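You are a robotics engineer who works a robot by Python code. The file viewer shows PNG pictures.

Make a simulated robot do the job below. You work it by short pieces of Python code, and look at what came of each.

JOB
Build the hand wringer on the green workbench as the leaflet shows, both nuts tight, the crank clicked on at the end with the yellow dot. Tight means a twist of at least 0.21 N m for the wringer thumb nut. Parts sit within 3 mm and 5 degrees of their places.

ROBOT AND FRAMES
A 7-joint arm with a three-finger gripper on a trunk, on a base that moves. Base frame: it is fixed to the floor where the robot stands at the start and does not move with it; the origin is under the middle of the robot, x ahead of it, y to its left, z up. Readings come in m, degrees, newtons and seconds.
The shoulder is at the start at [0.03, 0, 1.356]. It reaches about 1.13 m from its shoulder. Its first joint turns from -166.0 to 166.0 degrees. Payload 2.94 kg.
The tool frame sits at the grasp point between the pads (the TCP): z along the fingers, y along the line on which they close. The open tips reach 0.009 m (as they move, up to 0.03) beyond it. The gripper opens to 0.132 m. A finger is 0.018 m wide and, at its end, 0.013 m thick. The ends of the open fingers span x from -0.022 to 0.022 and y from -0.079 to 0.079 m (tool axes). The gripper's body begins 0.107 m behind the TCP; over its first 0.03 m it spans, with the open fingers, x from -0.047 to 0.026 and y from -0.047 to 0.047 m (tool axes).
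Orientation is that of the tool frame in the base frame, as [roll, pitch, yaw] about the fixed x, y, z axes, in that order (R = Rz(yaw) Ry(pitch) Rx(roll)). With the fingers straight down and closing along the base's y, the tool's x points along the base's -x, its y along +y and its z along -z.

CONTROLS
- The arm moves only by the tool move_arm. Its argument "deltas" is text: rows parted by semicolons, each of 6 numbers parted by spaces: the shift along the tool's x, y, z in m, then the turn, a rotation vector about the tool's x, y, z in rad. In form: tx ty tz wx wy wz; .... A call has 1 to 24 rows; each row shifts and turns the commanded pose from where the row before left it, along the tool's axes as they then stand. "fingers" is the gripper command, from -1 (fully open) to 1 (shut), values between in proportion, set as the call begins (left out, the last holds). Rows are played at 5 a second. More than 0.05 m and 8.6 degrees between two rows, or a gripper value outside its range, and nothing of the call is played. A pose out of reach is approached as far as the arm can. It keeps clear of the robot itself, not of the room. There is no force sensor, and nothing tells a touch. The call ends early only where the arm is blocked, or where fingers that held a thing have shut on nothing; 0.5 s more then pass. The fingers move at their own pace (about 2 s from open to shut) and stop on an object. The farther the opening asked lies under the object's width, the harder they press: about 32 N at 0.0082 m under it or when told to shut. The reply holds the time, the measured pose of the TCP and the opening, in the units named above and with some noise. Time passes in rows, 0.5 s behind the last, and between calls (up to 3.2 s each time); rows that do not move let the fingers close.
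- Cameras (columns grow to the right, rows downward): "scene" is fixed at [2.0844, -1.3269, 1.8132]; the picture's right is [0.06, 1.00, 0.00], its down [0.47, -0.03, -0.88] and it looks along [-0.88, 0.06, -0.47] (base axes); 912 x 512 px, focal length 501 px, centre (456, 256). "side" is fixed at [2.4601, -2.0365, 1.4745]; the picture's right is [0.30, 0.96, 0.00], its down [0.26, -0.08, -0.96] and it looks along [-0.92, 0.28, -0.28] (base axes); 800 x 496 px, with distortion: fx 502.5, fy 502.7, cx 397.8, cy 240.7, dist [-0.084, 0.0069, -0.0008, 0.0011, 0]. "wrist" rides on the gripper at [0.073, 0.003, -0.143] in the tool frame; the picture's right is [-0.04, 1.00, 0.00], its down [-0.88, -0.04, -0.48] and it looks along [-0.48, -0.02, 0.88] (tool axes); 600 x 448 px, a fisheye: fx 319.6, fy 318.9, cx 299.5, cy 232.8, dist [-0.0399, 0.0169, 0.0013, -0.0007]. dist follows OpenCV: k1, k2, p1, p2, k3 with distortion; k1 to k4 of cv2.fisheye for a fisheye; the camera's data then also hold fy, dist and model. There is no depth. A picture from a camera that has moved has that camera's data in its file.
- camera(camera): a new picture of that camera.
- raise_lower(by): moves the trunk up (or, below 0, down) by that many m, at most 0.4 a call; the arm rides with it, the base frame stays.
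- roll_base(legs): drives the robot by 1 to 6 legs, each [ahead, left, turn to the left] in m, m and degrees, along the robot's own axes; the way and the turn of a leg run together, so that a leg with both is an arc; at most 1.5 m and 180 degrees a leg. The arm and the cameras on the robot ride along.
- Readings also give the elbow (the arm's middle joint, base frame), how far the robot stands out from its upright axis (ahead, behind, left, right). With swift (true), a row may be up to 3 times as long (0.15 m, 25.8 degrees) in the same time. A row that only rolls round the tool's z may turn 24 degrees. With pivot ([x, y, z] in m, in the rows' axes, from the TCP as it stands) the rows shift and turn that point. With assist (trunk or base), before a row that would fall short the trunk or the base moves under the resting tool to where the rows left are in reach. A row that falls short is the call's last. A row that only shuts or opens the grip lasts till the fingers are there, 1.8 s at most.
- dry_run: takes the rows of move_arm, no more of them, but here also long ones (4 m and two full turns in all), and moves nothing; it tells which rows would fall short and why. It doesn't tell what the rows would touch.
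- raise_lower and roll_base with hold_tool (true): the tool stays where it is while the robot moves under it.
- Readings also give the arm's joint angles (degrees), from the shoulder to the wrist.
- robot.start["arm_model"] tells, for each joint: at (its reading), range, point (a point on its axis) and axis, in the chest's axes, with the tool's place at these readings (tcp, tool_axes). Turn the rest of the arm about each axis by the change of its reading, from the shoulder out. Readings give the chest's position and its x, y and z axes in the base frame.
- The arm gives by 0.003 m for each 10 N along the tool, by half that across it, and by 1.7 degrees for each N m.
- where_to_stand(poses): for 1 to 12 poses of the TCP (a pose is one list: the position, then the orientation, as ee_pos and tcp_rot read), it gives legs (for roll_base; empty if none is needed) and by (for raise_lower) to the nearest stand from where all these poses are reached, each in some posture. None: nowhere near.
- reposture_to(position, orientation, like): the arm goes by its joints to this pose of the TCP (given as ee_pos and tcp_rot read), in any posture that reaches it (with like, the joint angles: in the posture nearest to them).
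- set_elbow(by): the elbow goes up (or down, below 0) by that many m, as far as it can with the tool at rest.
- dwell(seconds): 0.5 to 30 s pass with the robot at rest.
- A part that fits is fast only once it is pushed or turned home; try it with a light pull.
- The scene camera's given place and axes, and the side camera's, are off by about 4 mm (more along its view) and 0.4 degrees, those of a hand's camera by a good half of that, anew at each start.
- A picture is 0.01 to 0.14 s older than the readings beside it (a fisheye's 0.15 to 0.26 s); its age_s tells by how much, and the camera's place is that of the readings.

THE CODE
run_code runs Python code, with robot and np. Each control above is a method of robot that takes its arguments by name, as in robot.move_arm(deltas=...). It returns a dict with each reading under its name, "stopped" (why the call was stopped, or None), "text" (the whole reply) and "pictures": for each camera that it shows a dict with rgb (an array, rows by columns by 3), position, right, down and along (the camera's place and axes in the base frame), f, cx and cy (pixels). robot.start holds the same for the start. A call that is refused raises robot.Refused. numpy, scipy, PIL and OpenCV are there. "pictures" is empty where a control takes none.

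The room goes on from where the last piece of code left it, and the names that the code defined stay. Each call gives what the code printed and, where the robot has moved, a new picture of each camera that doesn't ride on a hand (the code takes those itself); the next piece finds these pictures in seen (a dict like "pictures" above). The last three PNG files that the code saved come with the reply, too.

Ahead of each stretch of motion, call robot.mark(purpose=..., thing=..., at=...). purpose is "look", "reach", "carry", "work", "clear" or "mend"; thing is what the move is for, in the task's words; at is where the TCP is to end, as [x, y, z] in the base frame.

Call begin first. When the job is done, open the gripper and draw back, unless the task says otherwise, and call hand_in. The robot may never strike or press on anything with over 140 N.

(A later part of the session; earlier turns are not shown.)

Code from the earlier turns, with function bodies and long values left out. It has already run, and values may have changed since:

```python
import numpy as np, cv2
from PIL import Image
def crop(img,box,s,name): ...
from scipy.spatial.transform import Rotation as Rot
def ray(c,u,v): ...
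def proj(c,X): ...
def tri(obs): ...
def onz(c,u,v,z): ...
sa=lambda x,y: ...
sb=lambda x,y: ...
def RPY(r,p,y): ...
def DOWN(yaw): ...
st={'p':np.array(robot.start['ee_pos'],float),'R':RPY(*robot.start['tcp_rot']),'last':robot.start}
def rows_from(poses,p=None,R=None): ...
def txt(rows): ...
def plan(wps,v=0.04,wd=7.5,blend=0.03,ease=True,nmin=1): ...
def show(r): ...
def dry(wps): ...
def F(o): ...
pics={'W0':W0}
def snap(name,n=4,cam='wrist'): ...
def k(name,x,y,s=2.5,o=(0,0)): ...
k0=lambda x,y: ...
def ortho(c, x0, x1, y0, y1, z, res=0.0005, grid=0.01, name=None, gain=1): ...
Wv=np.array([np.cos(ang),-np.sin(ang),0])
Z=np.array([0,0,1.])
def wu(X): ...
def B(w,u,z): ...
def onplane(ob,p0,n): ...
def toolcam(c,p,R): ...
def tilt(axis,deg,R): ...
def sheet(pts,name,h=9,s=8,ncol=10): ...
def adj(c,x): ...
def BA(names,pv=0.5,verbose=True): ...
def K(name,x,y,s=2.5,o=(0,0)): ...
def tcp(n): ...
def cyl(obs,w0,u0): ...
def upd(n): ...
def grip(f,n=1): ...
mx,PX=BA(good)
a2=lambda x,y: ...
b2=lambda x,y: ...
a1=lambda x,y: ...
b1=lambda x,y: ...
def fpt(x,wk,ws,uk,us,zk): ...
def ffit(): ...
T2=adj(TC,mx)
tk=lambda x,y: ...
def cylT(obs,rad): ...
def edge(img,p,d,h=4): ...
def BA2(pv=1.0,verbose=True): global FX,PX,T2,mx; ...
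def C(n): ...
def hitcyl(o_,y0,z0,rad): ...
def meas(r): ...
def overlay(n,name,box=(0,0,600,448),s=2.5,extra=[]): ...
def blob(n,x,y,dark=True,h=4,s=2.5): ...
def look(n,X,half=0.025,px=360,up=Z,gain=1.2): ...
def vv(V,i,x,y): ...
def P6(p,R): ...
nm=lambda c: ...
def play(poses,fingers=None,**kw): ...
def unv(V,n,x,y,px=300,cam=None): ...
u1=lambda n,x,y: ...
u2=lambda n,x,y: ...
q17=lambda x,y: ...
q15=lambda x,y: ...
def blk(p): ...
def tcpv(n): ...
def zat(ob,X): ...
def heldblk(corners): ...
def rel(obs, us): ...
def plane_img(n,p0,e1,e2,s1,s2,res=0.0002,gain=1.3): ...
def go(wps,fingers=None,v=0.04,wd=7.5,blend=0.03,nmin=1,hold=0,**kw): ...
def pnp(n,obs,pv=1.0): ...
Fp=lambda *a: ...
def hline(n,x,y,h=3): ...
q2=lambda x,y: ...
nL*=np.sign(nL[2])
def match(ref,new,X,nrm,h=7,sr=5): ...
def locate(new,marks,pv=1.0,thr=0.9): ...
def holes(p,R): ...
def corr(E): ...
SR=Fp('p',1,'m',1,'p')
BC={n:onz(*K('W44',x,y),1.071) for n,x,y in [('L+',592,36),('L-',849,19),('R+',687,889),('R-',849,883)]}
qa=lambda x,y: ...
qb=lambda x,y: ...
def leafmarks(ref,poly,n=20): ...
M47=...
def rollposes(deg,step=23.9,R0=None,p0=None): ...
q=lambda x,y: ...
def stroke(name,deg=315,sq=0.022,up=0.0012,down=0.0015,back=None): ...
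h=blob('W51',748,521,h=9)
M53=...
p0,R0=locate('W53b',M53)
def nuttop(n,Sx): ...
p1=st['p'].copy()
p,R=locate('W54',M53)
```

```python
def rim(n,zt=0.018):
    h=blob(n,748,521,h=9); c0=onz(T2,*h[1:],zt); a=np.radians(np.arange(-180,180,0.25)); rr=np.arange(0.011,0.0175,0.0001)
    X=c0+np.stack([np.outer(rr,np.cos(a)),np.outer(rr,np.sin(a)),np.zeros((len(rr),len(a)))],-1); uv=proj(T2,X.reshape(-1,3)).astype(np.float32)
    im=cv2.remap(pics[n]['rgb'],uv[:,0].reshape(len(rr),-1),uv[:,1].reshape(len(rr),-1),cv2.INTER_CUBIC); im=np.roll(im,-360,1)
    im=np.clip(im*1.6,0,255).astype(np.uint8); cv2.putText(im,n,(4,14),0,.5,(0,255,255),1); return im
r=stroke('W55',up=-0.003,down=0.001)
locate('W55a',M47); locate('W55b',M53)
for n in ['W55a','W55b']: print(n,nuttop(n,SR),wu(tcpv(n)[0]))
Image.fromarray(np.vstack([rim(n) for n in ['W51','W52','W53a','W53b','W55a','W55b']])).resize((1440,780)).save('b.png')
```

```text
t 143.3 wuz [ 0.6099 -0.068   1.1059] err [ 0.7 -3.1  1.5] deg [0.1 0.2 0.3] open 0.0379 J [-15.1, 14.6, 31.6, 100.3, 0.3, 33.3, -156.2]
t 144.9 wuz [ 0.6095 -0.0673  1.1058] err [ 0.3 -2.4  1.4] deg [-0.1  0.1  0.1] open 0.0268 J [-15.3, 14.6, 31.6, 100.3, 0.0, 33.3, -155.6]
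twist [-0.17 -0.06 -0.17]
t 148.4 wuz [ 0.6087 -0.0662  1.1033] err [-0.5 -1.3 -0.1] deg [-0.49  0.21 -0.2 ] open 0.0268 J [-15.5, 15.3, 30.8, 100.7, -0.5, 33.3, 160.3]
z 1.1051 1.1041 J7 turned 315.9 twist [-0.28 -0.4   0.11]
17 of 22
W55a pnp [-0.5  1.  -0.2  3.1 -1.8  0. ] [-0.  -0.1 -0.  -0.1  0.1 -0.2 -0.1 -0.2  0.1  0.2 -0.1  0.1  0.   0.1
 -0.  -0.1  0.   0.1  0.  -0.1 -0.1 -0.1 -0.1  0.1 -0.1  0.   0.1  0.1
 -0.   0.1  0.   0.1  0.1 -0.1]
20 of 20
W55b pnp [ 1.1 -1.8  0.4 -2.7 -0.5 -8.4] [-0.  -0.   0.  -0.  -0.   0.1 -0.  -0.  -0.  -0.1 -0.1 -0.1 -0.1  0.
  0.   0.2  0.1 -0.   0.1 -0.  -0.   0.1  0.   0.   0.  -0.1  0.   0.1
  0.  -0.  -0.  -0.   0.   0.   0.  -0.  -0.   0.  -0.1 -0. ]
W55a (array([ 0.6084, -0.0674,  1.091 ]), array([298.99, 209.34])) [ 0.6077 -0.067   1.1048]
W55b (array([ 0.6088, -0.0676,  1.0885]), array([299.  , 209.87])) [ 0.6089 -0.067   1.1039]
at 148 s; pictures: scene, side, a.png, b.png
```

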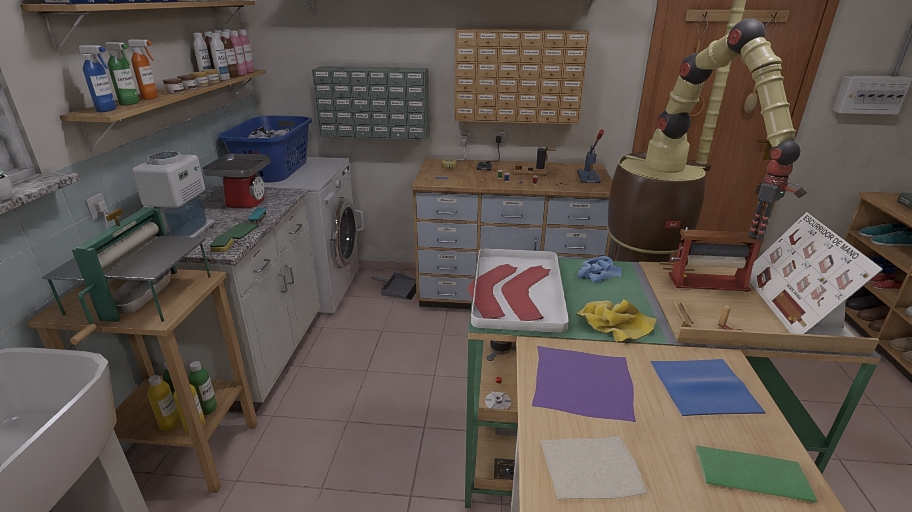

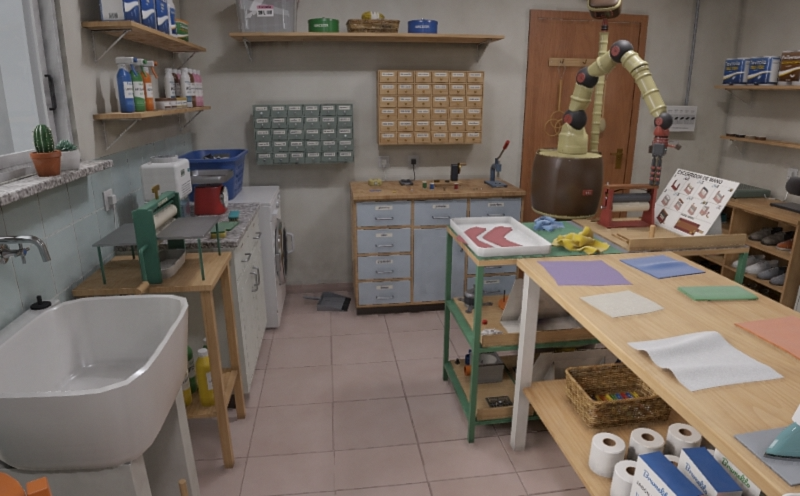

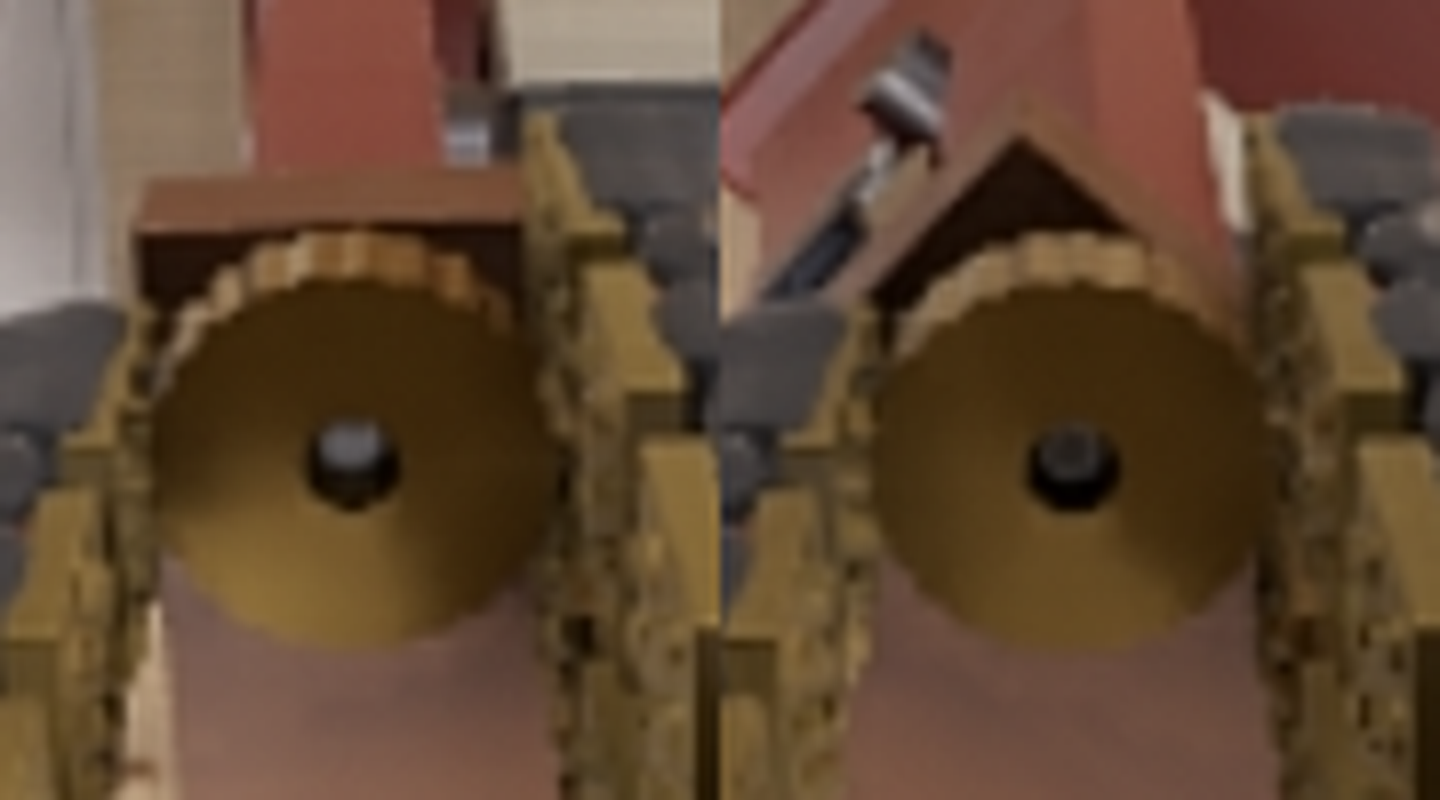

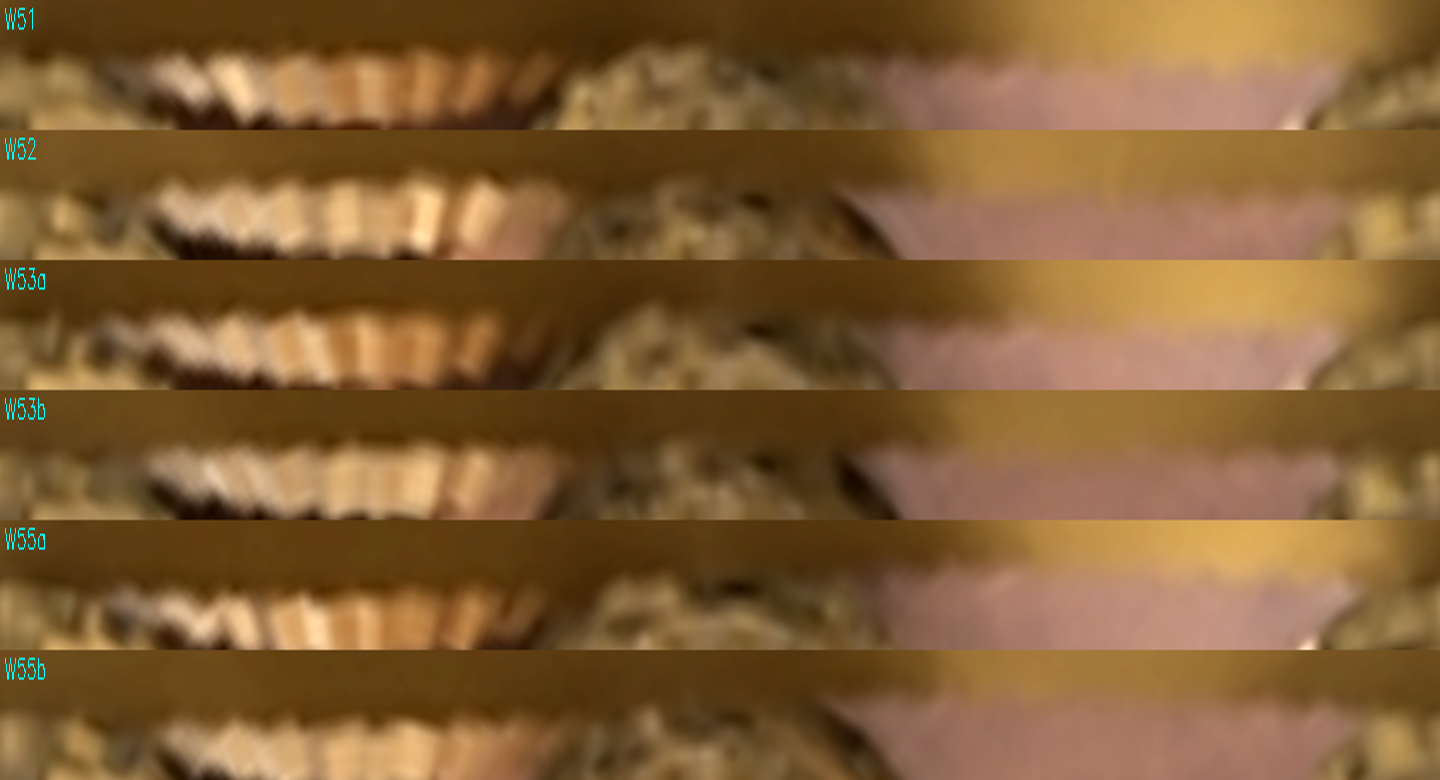

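```python
def rim(n,zt=0.018):
    c0=onz(T2,298.85,207.9,zt); a=np.radians(np.arange(-180,180,0.25)); rr=np.arange(0.011,0.0175,0.0001)
    X=c0+np.stack([np.outer(rr,np.cos(a)),np.outer(rr,np.sin(a)),np.zeros((len(rr),len(a)))],-1); uv=proj(T2,X.reshape(-1,3)).astype(np.float32)
    im=cv2.remap(pics[n]['rgb'],uv[:,0].reshape(len(rr),-1),uv[:,1].reshape(len(rr),-1),cv2.INTER_CUBIC); im=np.roll(im,-360,1)
    im=np.clip(im*1.6,0,255).astype(np.uint8); cv2.putText(im,n,(4,14),0,.5,(0,255,255),1); return im
def phase(n):
    im=rim(n).astype(float).sum(2); a=np.radians(np.arange(1440)*.25-90); sel=np.abs(a)<np.radians(37.5); v=im[32:48].mean(0)[sel]; a=a[sel]
    v=(v-np.polyval(np.polyfit(a,v,2),a))*np.hanning(len(v)); z_=(v*np.exp(1j*24*a)).sum(); return round(float(np.degrees(np.angle(z_))/24),1),round(abs(z_)/len(v),1)
R1=st['R']*Rot.from_rotvec([0,0,np.radians(5)])
r=play([(st['p'],R1)]*3); c=snap('W56'); p,R=locate('W56',M53); print('twist',np.degrees((st['R'].inv()*R).as_rotvec()).round(2),np.degrees((st['R'].inv()*tcp('W56')[1]).as_rotvec()).round(2))
ns=['W51','W52','W53a','W53b','W55a','W55b','W56']; print({n:phase(n) for n in ns})
Image.fromarray(np.vstack([rim(n) for n in ns[-2:]])).resize((1440,390)).save('b.png')
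crop(np.hstack([pics[x]['rgb'][150:250,255:345] for x in ['W55b','W56']]),(0,0,180,100),8,'a.png')
```

```text
t 149.2 wuz [ 0.6087 -0.0662  1.1033] err [-0.5 -1.3 -0.1] deg [-0.27  0.17  0.1 ] open 0.0268 J [-15.3, 15.3, 30.8, 100.7, -0.2, 33.2, 164.6]
20 of 20
W56 pnp [ 0.6 -1.5 -0.6 -5.1 -1.5 -1.8] [ 0.  -0.   0.1 -0.   0.1 -0.1  0.1  0.1 -0.1  0.  -0.2 -0.2 -0.1  0.
  0.1  0.2 -0.   0.  -0.   0.  -0.  -0.   0.   0.1  0.   0.   0.   0.
 -0.  -0.1 -0.  -0.  -0.1 -0.1  0.1 -0.1  0.1 -0.  -0.1  0. ]
twist [ 0.03 -0.57 -0.2 ] [-0.11 -0.28 -0.15]
{'W51': (1.8, np.float64(11.2)), 'W52': (-1.7, np.float64(5.9)), 'W53a': (1.7, np.float64(14.8)), 'W53b': (-1.0, np.float64(7.0)), 'W55a': (1.1, np.float64(12.8)), 'W55b': (-3.2, np.float64(5.7)), 'W56': (-4.2, np.float64(6.0))}
at 149 s; pictures: scene, side, b.png, a.png
```

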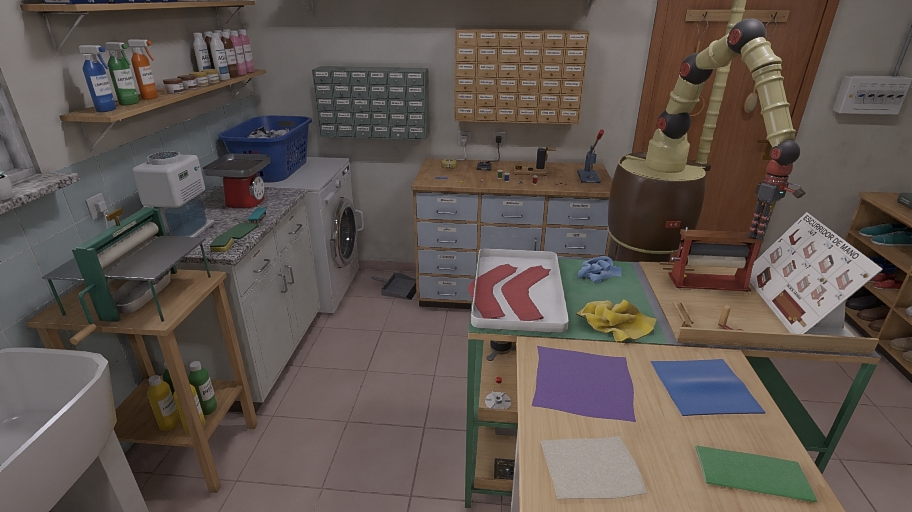

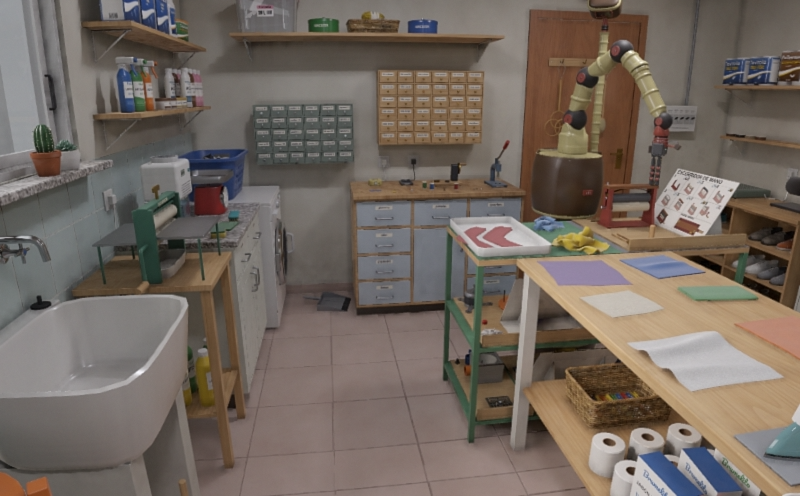

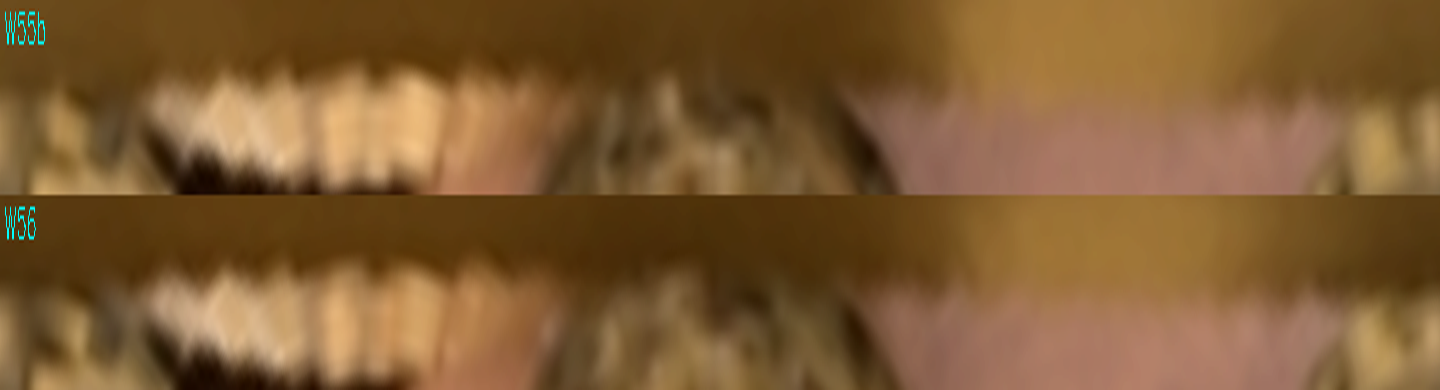

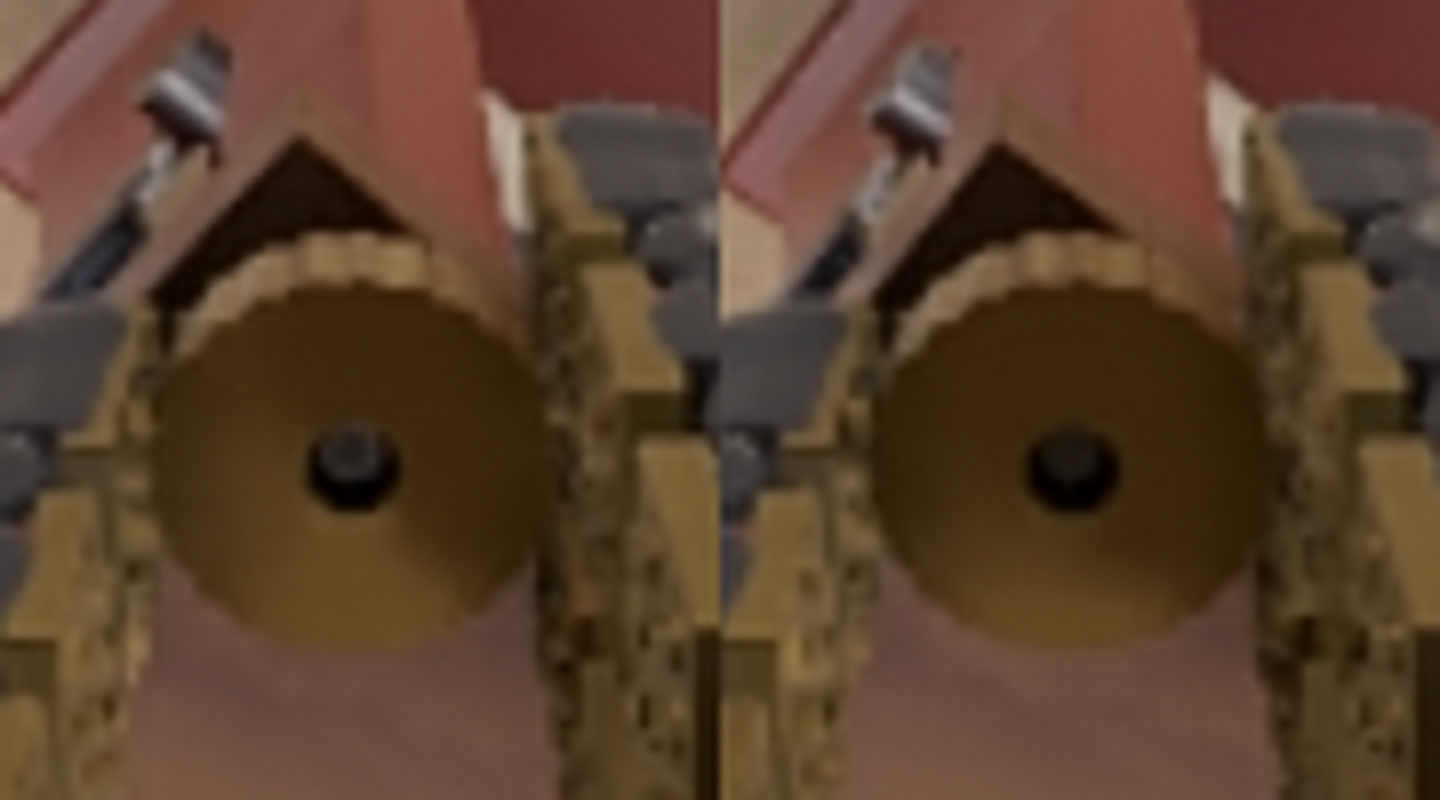

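```python
def phase(n):
    im=rim(n).astype(float); a=np.radians(np.arange(1440)*.25-90); out=[]
    for c0,ch in [(0,im.sum(2)),(np.pi,im[...,2]/(im.sum(2)+1))]:
        sel=np.abs(a-c0)<np.radians(45); v=ch[:,sel]; lo=v[8:14].mean(0); hi=v[42:48].mean(0); e=np.clip((v[14:42]-lo)/(hi-lo+1e-6),0,1).sum(0); aa=a[sel]
        e=(e-np.polyval(np.polyfit(aa-c0,e,3),aa-c0))*np.hanning(len(e)); z_=(e*np.exp(1j*24*aa)).sum(); out+=[round(float(np.degrees(np.angle(z_))/24),1),round(float(abs(z_)/len(e)),2)]
    return out
print({n:phase(n) for n in ns})
def twist(n,r): return round((np.degrees((st['R'].inv()*tcp(n)[1]).as_rotvec())[2]+np.degrees((st['R'].inv()*RPY(*r['tcp_rot'])).as_rotvec())[2])/2,2)
def rewind(name,back,sq=0.022,up=0.0005):
    R1=st['R']*Rot.from_rotvec([0,0,-np.radians(8)]); p1=st['p']+up*Z
    r=play([(st['p'],st['R']),(p1,R1)]+rollposes(-(back-8),R0=R1,p0=p1),fingers=F(0.038))
    r=grip(F(sq)); snap(name); print('twist',twist(name,r),'phase',phase(name)); assert 0.025<r['opening']<0.029; return r
def turn(name,deg,step=23.9,hold=2,fingers=None):
    ps=rollposes(deg,step); r=play(ps+[ps[-1]]*hold,fingers=fingers); snap(name); t=twist(name,r); ph=phase(name); print('twist',t,'phase',ph); return t,ph
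r=rewind('W57',320); ph0=phase('W57'); done=['W57']
for i in range(3):
    t,ph=turn('W57_%d'%i,97.5); done.append('W57_%d'%i)
    if t<-0.45 or abs((ph[0]-ph0[0]+7.5)%15-7.5)>2: break
Image.fromarray(np.vstack([rim(n) for n in done])).resize((1440,160*len(done))).save('b.png')
crop(np.hstack([pics[x]['rgb'][150:250,255:345] for x in done]),(0,0,90*len(done),100),4.4,'a.png')
```

```text
{'W51': [-0.1, 0.41, 0.1, 0.28], 'W52': [-1.6, 0.23, 0.7, 0.2], 'W53a': [-0.8, 0.45, 0.8, 0.31], 'W53b': [-0.2, 0.32, -0.2, 0.19], 'W55a': [-1.5, 0.41, -1.0, 0.21], 'W55b': [-2.5, 0.42, -1.3, 0.13], 'W56': [-2.6, 0.34, -0.5, 0.12]}
t 153.6 wuz [ 0.6085 -0.0651  1.1047] err [-0.7 -0.1  0.8] deg [-0.3  0.2  0.1] open 0.0378 J [-15.4, 15.4, 30.3, 101.0, -0.2, 33.1, -155.3]
t 154.8 wuz [ 0.6078 -0.0662  1.1045] err [-1.4 -1.3  0.6] deg [-0.   0.3  0.1] open 0.0267 J [-15.3, 15.4, 30.3, 101.1, 0.2, 33.1, -155.7]
twist -0.07 phase [2.9, 0.38, 4.6, 0.22]
t 156.5 wuz [ 0.6097 -0.0659  1.1026] err [ 0.6 -1.  -1.3] deg [-0.1   0.01 -0.2 ] open 0.0267 J [-15.3, 15.0, 30.9, 100.8, -0.2, 33.1, -57.7]
twist 0.12 phase [1.1, 0.49, 4.6, 0.34]
t 158.2 wuz [ 0.6092 -0.0668  1.1046] err [ 0.  -1.9  0.7] deg [-0.25 -0.14 -0.1 ] open 0.0267 J [-15.5, 14.8, 31.4, 100.5, -0.6, 33.0, 40.2]
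twist 0.09 phase [1.8, 0.44, 4.7, 0.48]
t 159.9 wuz [ 0.6076 -0.0678  1.1033] err [-1.5 -2.9 -0.6] deg [-0.5  0.1 -0.1] open 0.0267 J [-15.5, 14.7, 31.8, 100.1, -0.8, 33.5, 138.0]
twist 0.1 phase [4.0, 0.04, -4.9, 0.07]
at 160 s; pictures: scene, side, b.png, a.png
```

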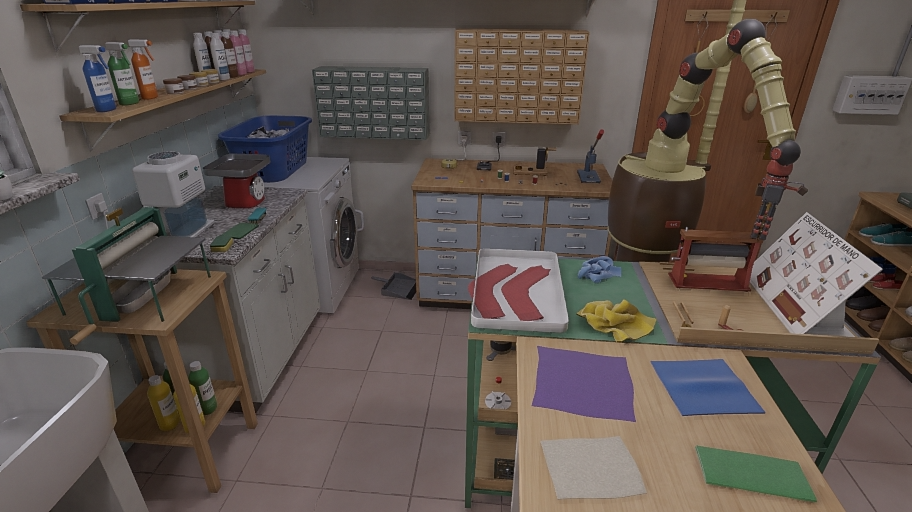

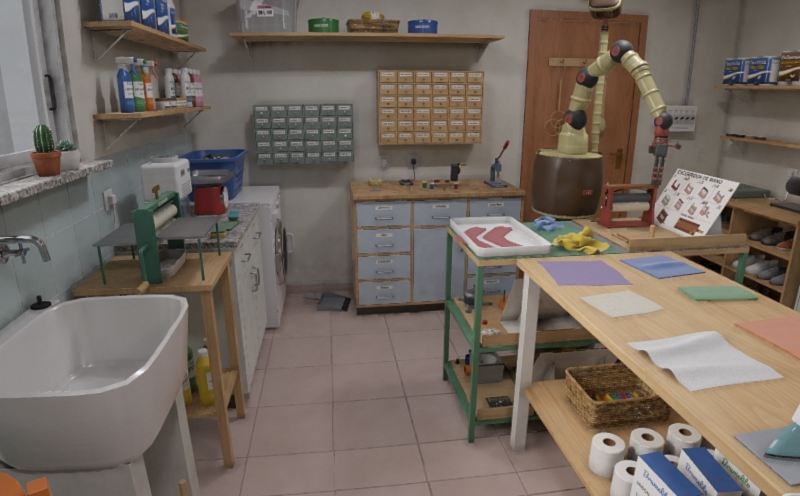

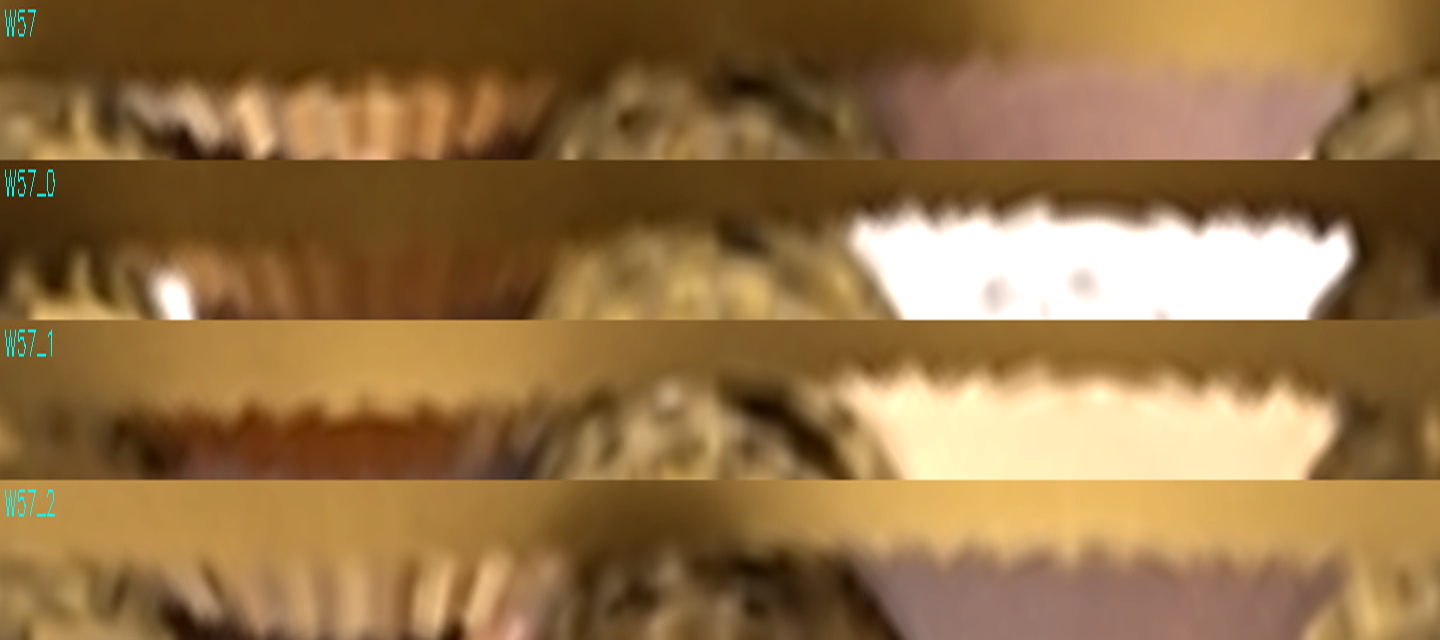

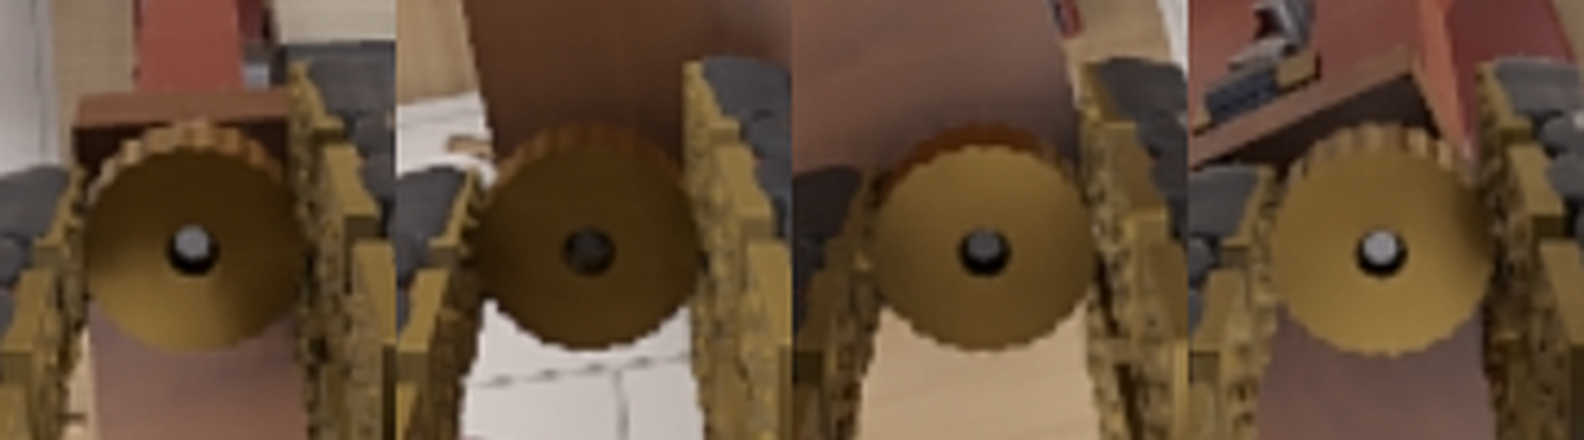

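```python
def rimf(n,zt=0.018):
    c0=onz(T2,298.85,207.9,zt); a=np.radians(np.arange(-90,270,0.25)); rr=np.arange(0.011,0.0175,0.0001)
    X=c0+np.stack([np.outer(rr,np.cos(a)),np.outer(rr,np.sin(a)),np.zeros((len(rr),len(a)))],-1); uv=proj(T2,X.reshape(-1,3)).astype(np.float32)
    return cv2.remap(pics[n]['rgb'].astype(np.float32),uv[:,0].reshape(len(rr),-1),uv[:,1].reshape(len(rr),-1),cv2.INTER_CUBIC),a
def phase(n):
    im,a=rimf(n); out=[]
    for c0,(l0,l1,h0,h1) in [(0,(10,16,48,54)),(np.pi,(2,8,44,50))]:
        sel=np.abs(a-c0)<np.radians(45); v=im[:,sel]; lo=cv2.blur(v[l0:l1].mean(0)[None],(61,1))[0]; hi=cv2.blur(v[h0:h1].mean(0)[None],(61 if c0 else 1,1))[0]; d=hi-lo
        e=np.clip(((v[l1:h0]-lo)*d).sum(2)/((d*d).sum(1)+1e-6),0,1).sum(0); aa=a[sel]
        e=(e-np.polyval(np.polyfit(aa-c0,e,3),aa-c0))*np.hanning(len(e)); z_=(e*np.exp(1j*24*aa)).sum(); out+=[round(float(np.degrees(np.angle(z_))/24),1),round(float(abs(z_)/len(e)),2)]
    return out
for n in ns+done: print(n,phase(n))
t,ph=turn('W58',22.5)
crop(np.hstack([pics[x]['rgb'][196:220,287:311] for x in ['W53a','W55a','W57','W57_2','W58']]),(0,0,120,24),12,'a.png')
```

```text
W51 [0.2, 0.47, -0.0, 0.42]
W52 [-1.8, 0.07, 0.3, 0.17]
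W53a [-0.4, 0.61, 1.0, 0.38]
W53b [0.3, 0.33, 0.1, 0.25]
W55a [-0.8, 0.46, -0.8, 0.27]
W55b [-2.0, 0.36, -0.7, 0.22]
W56 [-2.0, 0.32, 0.2, 0.26]
W57 [2.8, 0.5, 4.8, 0.3]
W57_0 [1.3, 0.33, 4.8, 0.37]
W57_1 [1.8, 0.51, 4.8, 0.45]
W57_2 [-7.5, 0.24, 4.0, 0.6]
t 160.8 wuz [ 0.6074 -0.0676  1.1032] err [-1.8 -2.7 -0.7] deg [-0.35  0.07  0.  ] open 0.0267 J [-15.5, 14.5, 32.0, 100.2, -0.5, 33.3, 160.1]
twist -0.04 phase [1.8, 0.37, 4.2, 0.23]
at 161 s; pictures: scene, side, a.png
```

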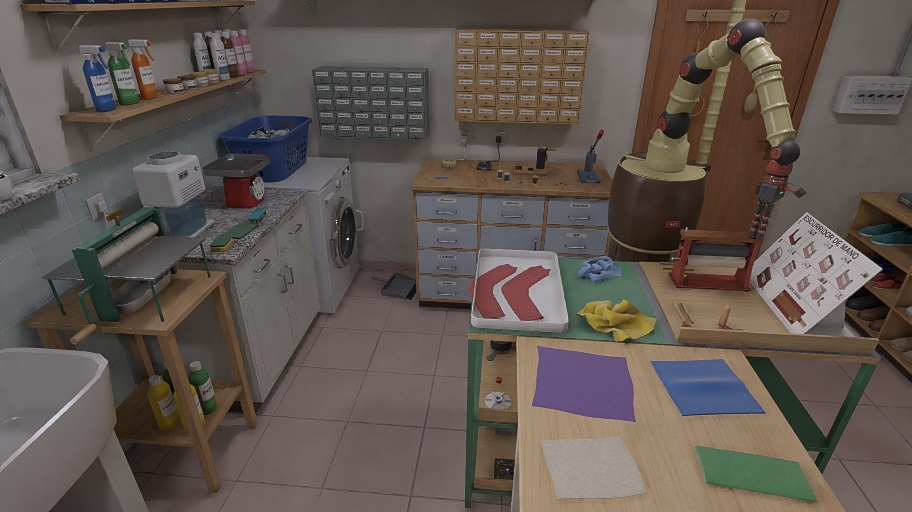

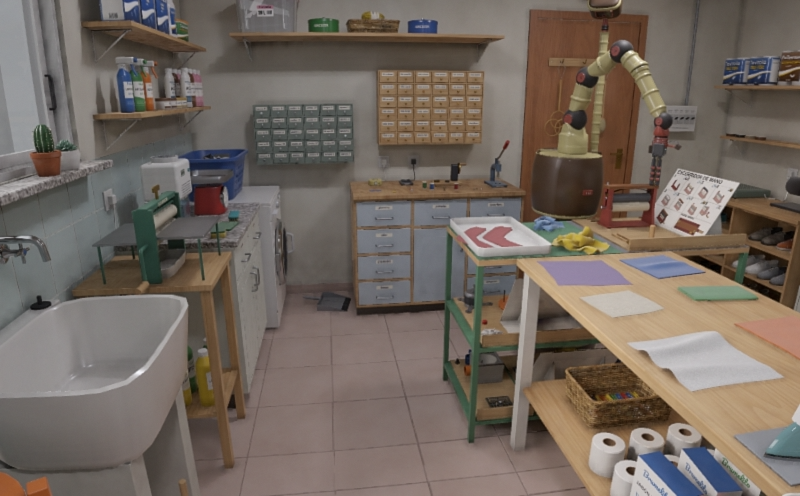

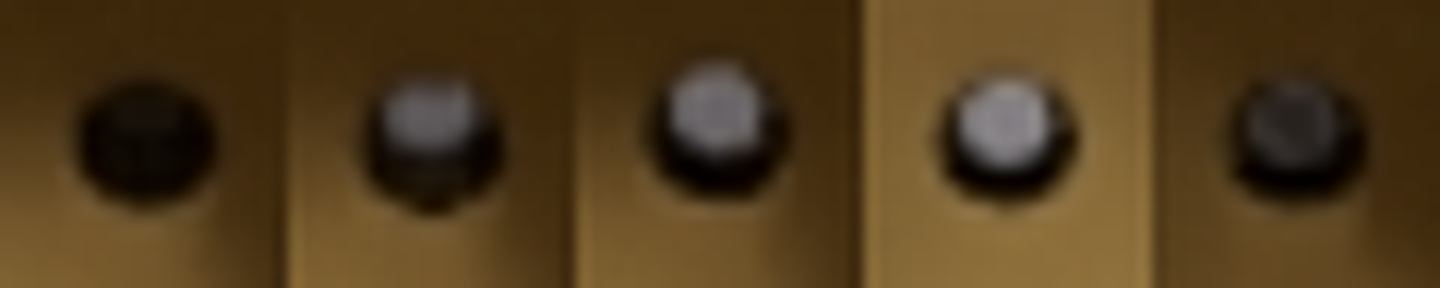

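```python
def cycle(name,back=315,parts=(97.5,97.5,120),up=-0.0005,sq=0.022):
    r=rewind(name,back,sq=sq,up=up); ph0=phase(name); done=[name]; tight=False
    for i,dg in enumerate(parts):
        t,ph=turn(name+'_%d'%i,dg); done.append(name+'_%d'%i)
        if t<-0.4 or abs((ph[2]-ph0[2]+7.5)%15-7.5)>1.6: tight=True; break
    Image.fromarray(np.vstack([rim(n) for n in done])).resize((1440,160*len(done))).save('b.png')
    crop(np.hstack([pics[x]['rgb'][150:250,255:345] for x in done]),(0,0,90*len(done),100),4.4,'a.png'); return tight
print(cycle('W59'))
```

```text
t 164.9 wuz [ 0.6072 -0.067   1.1041] err [-2.  -2.1  0.7] deg [-0.1 -0.1  0.2] open 0.0381 J [-15.3, 13.8, 33.1, 99.4, -0.2, 33.4, -155.6]
t 166.5 wuz [ 0.6092 -0.066   1.1041] err [ 0.1 -1.   0.7] deg [-0.2  0.  -0.1] open 0.0268 J [-15.3, 15.2, 30.6, 101.0, -0.3, 32.9, -155.2]
twist 0.08 phase [4.0, 0.69, 2.8, 0.25]
t 168.3 wuz [ 0.6107 -0.0665  1.1044] err [ 1.5 -1.6  1. ] deg [-0.4   0.05 -0.1 ] open 0.0268 J [-15.5, 15.8, 29.8, 101.5, -0.5, 33.0, -57.2]
twist 0.06 phase [4.8, 0.74, 4.9, 0.35]
True
at 168 s; pictures: scene, side, b.png, a.png
```

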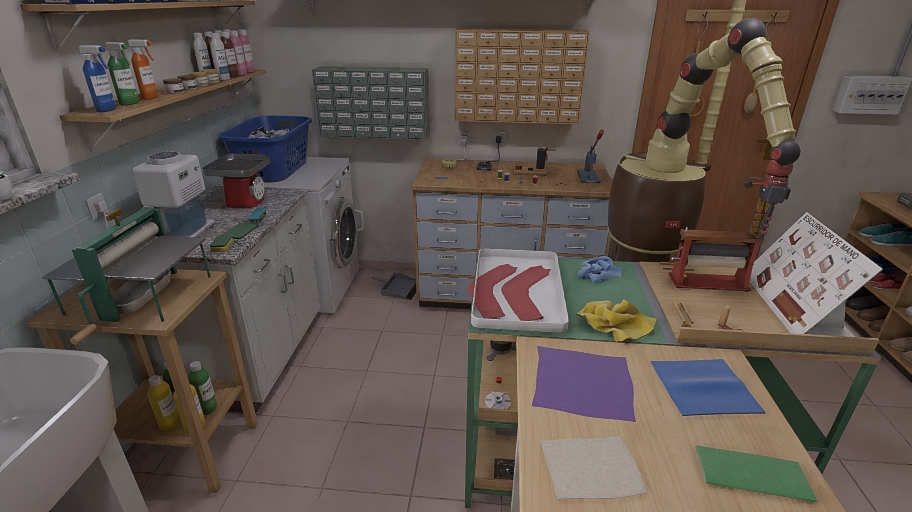

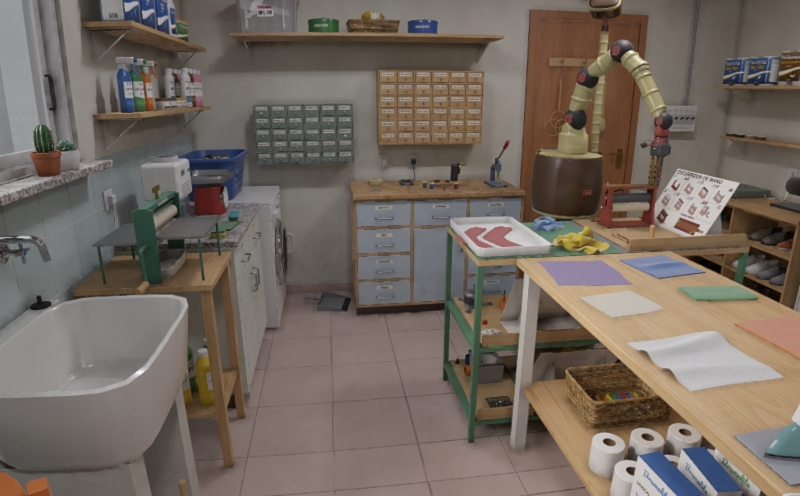

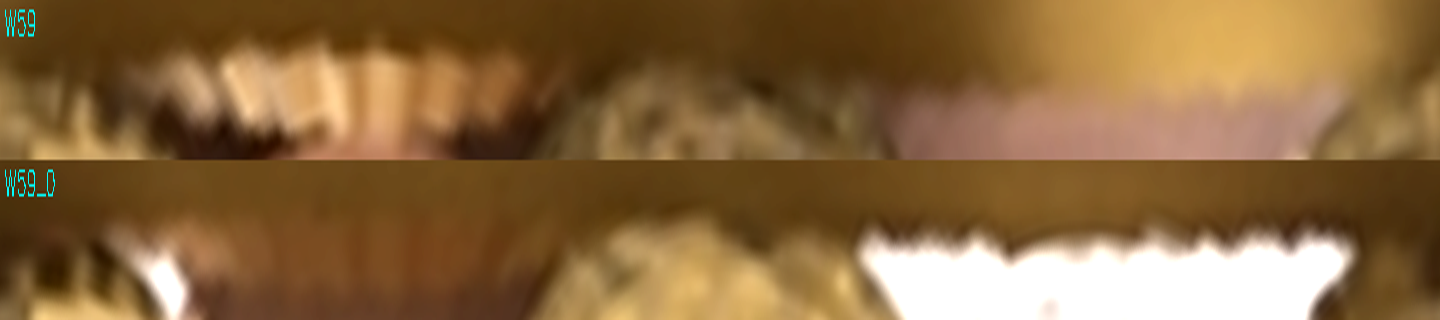

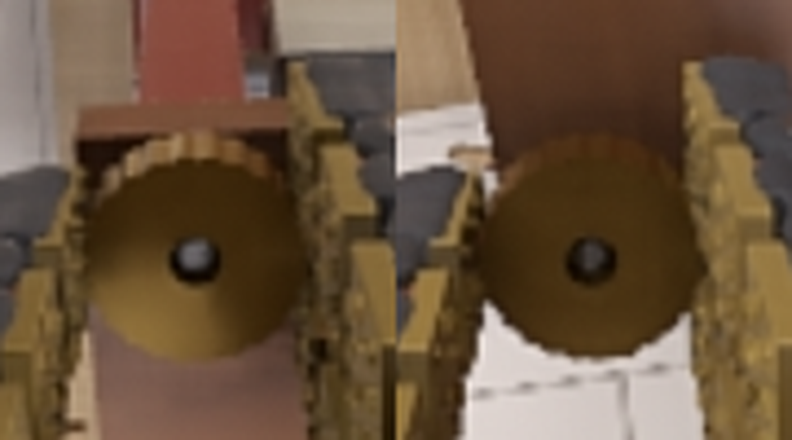

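```python
done=['W59_0']
for i,dg in enumerate((97.5,118)):
    t,ph=turn('W60_%d'%i,dg); done.append('W60_%d'%i)
    if t<-0.4 or abs((ph[2]-4.5+7.5)%15-7.5)>2.5: print('stop'); break
Image.fromarray(np.vstack([rim(n) for n in done])).resize((1440,160*len(done))).save('b.png')
crop(np.hstack([pics[x]['rgb'][150:250,255:345] for x in done]),(0,0,90*len(done),100),5.5,'a.png')
```

```text
t 170.2 wuz [ 0.6075 -0.0661  1.1031] err [-1.6 -1.2 -0.3] deg [-0.19  0.05  0.3 ] open 0.0268 J [-15.3, 15.5, 30.4, 101.2, -0.1, 32.9, 39.4]
twist -0.28 phase [-0.1, 0.34, 0.2, 0.2]
stop
at 170 s; pictures: scene, side, b.png, a.png
```

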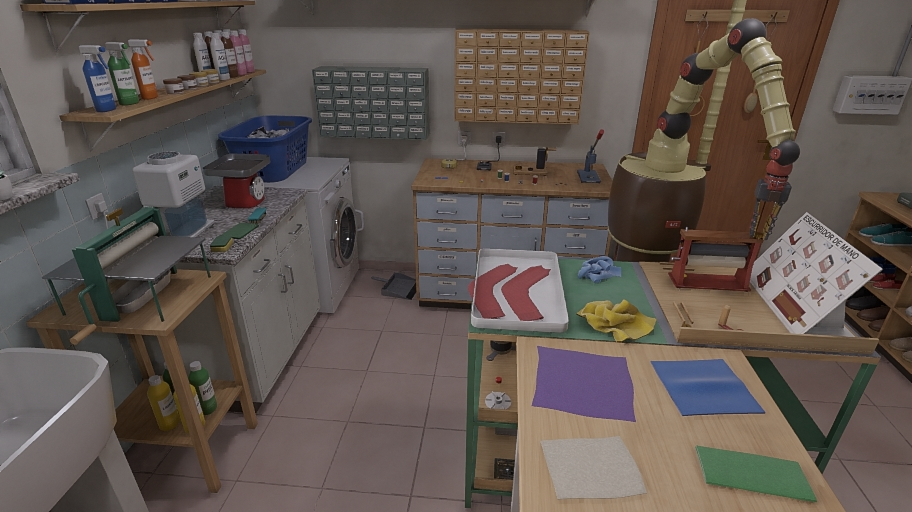

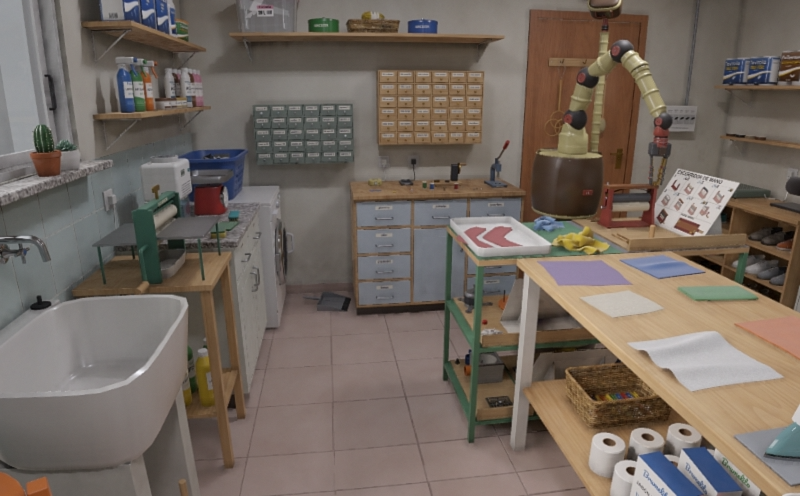

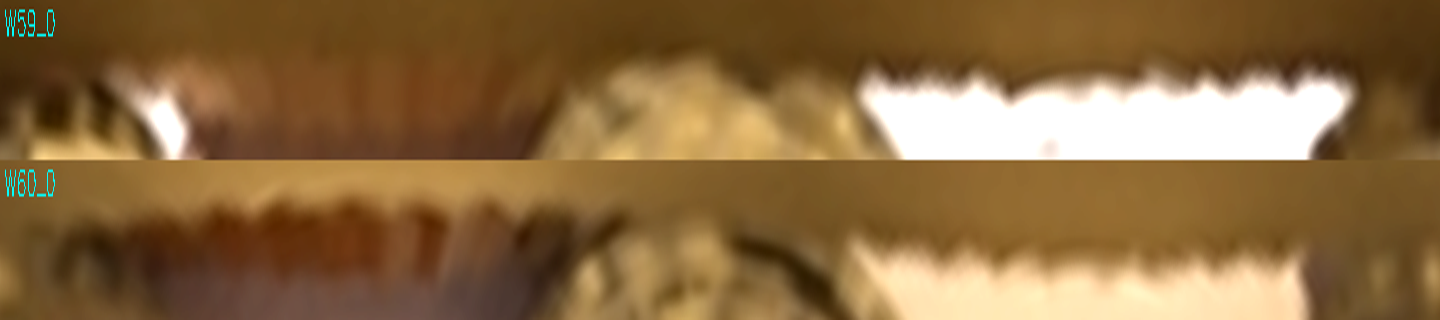

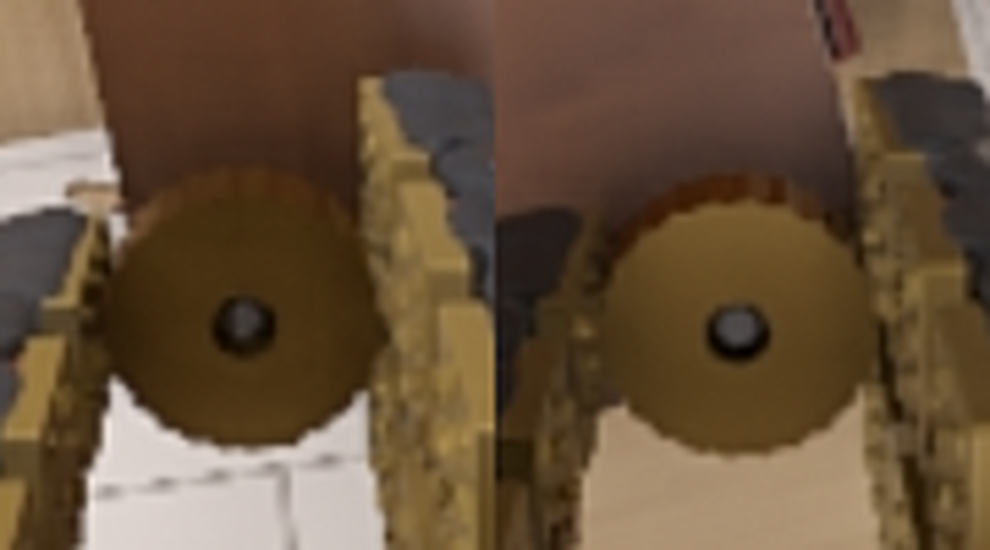

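```python
def allmarks(ref,n=30):
    return leafmarks(ref,[[1130,200],[1450,250],[1450,600],[1200,700]],n)
M60=allmarks('W60_0')
ps=rollposes(22.5,step=6); r=play([(st['p'],st['R'])]*2+ps+[ps[-1]]*2,fingers=1.0); snap('W61'); print('twist',twist('W61',r),phase('W61'))
for n in ['W57_1','W60_0','W61']:
    if n!='W60_0': locate(n,M60,thr=0.85)
    print(n,np.degrees((pics[n]['tR'].inv()*tcpv(n)[1]).as_rotvec()).round(2))
overlay('W61','b.png',extra=list(BC.values())+[PX[n] for n in ['baseLL','baseRL','dot','nut2','5','6']])
crop(np.hstack([pics[x]['rgb'][150:250,255:345] for x in ['W60_0','W61']]),(0,0,180,100),7,'a.png')
```

```text
t 172.8 wuz [ 0.608  -0.066   1.1028] err [-1.1 -1.  -0.6] deg [-0.38  0.16  0.8 ] open 0.0268 J [-15.4, 15.5, 30.5, 101.0, -0.5, 33.1, 61.7]
twist -0.84 [4.3, 0.67, 4.8, 0.36]
13 of 13
W57_1 pnp [-0.1 -0.1 -1.  -0.1  2.2 -7.2] [ 0.1  0.  -0.1 -0.  -0.1  0.  -0.1  0.  -0.   0.1  0.   0.  -0.1 -0.1
  0.1 -0.   0.1 -0.1 -0.  -0.   0.1  0.   0.1  0.1  0.1 -0. ]
W57_1 [ 0.26 -0.29 -0.34]
W60_0 [ 0.16  0.04 -0.26]
12 of 13
W61 pnp [-0.5  0.1  0.6 -0.7 -1.5  1.7] [ 0.   0.   0.  -0.1 -0.1 -0.   0.  -0.   0.   0.  -0.   0.1  0.1 -0.1
  0.   0.  -0.1 -0.  -0.1 -0.   0.   0.1  0.  -0. ]
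W61 [ 0.41 -0.15 -0.77]
at 173 s; pictures: scene, side, b.png, a.png
```

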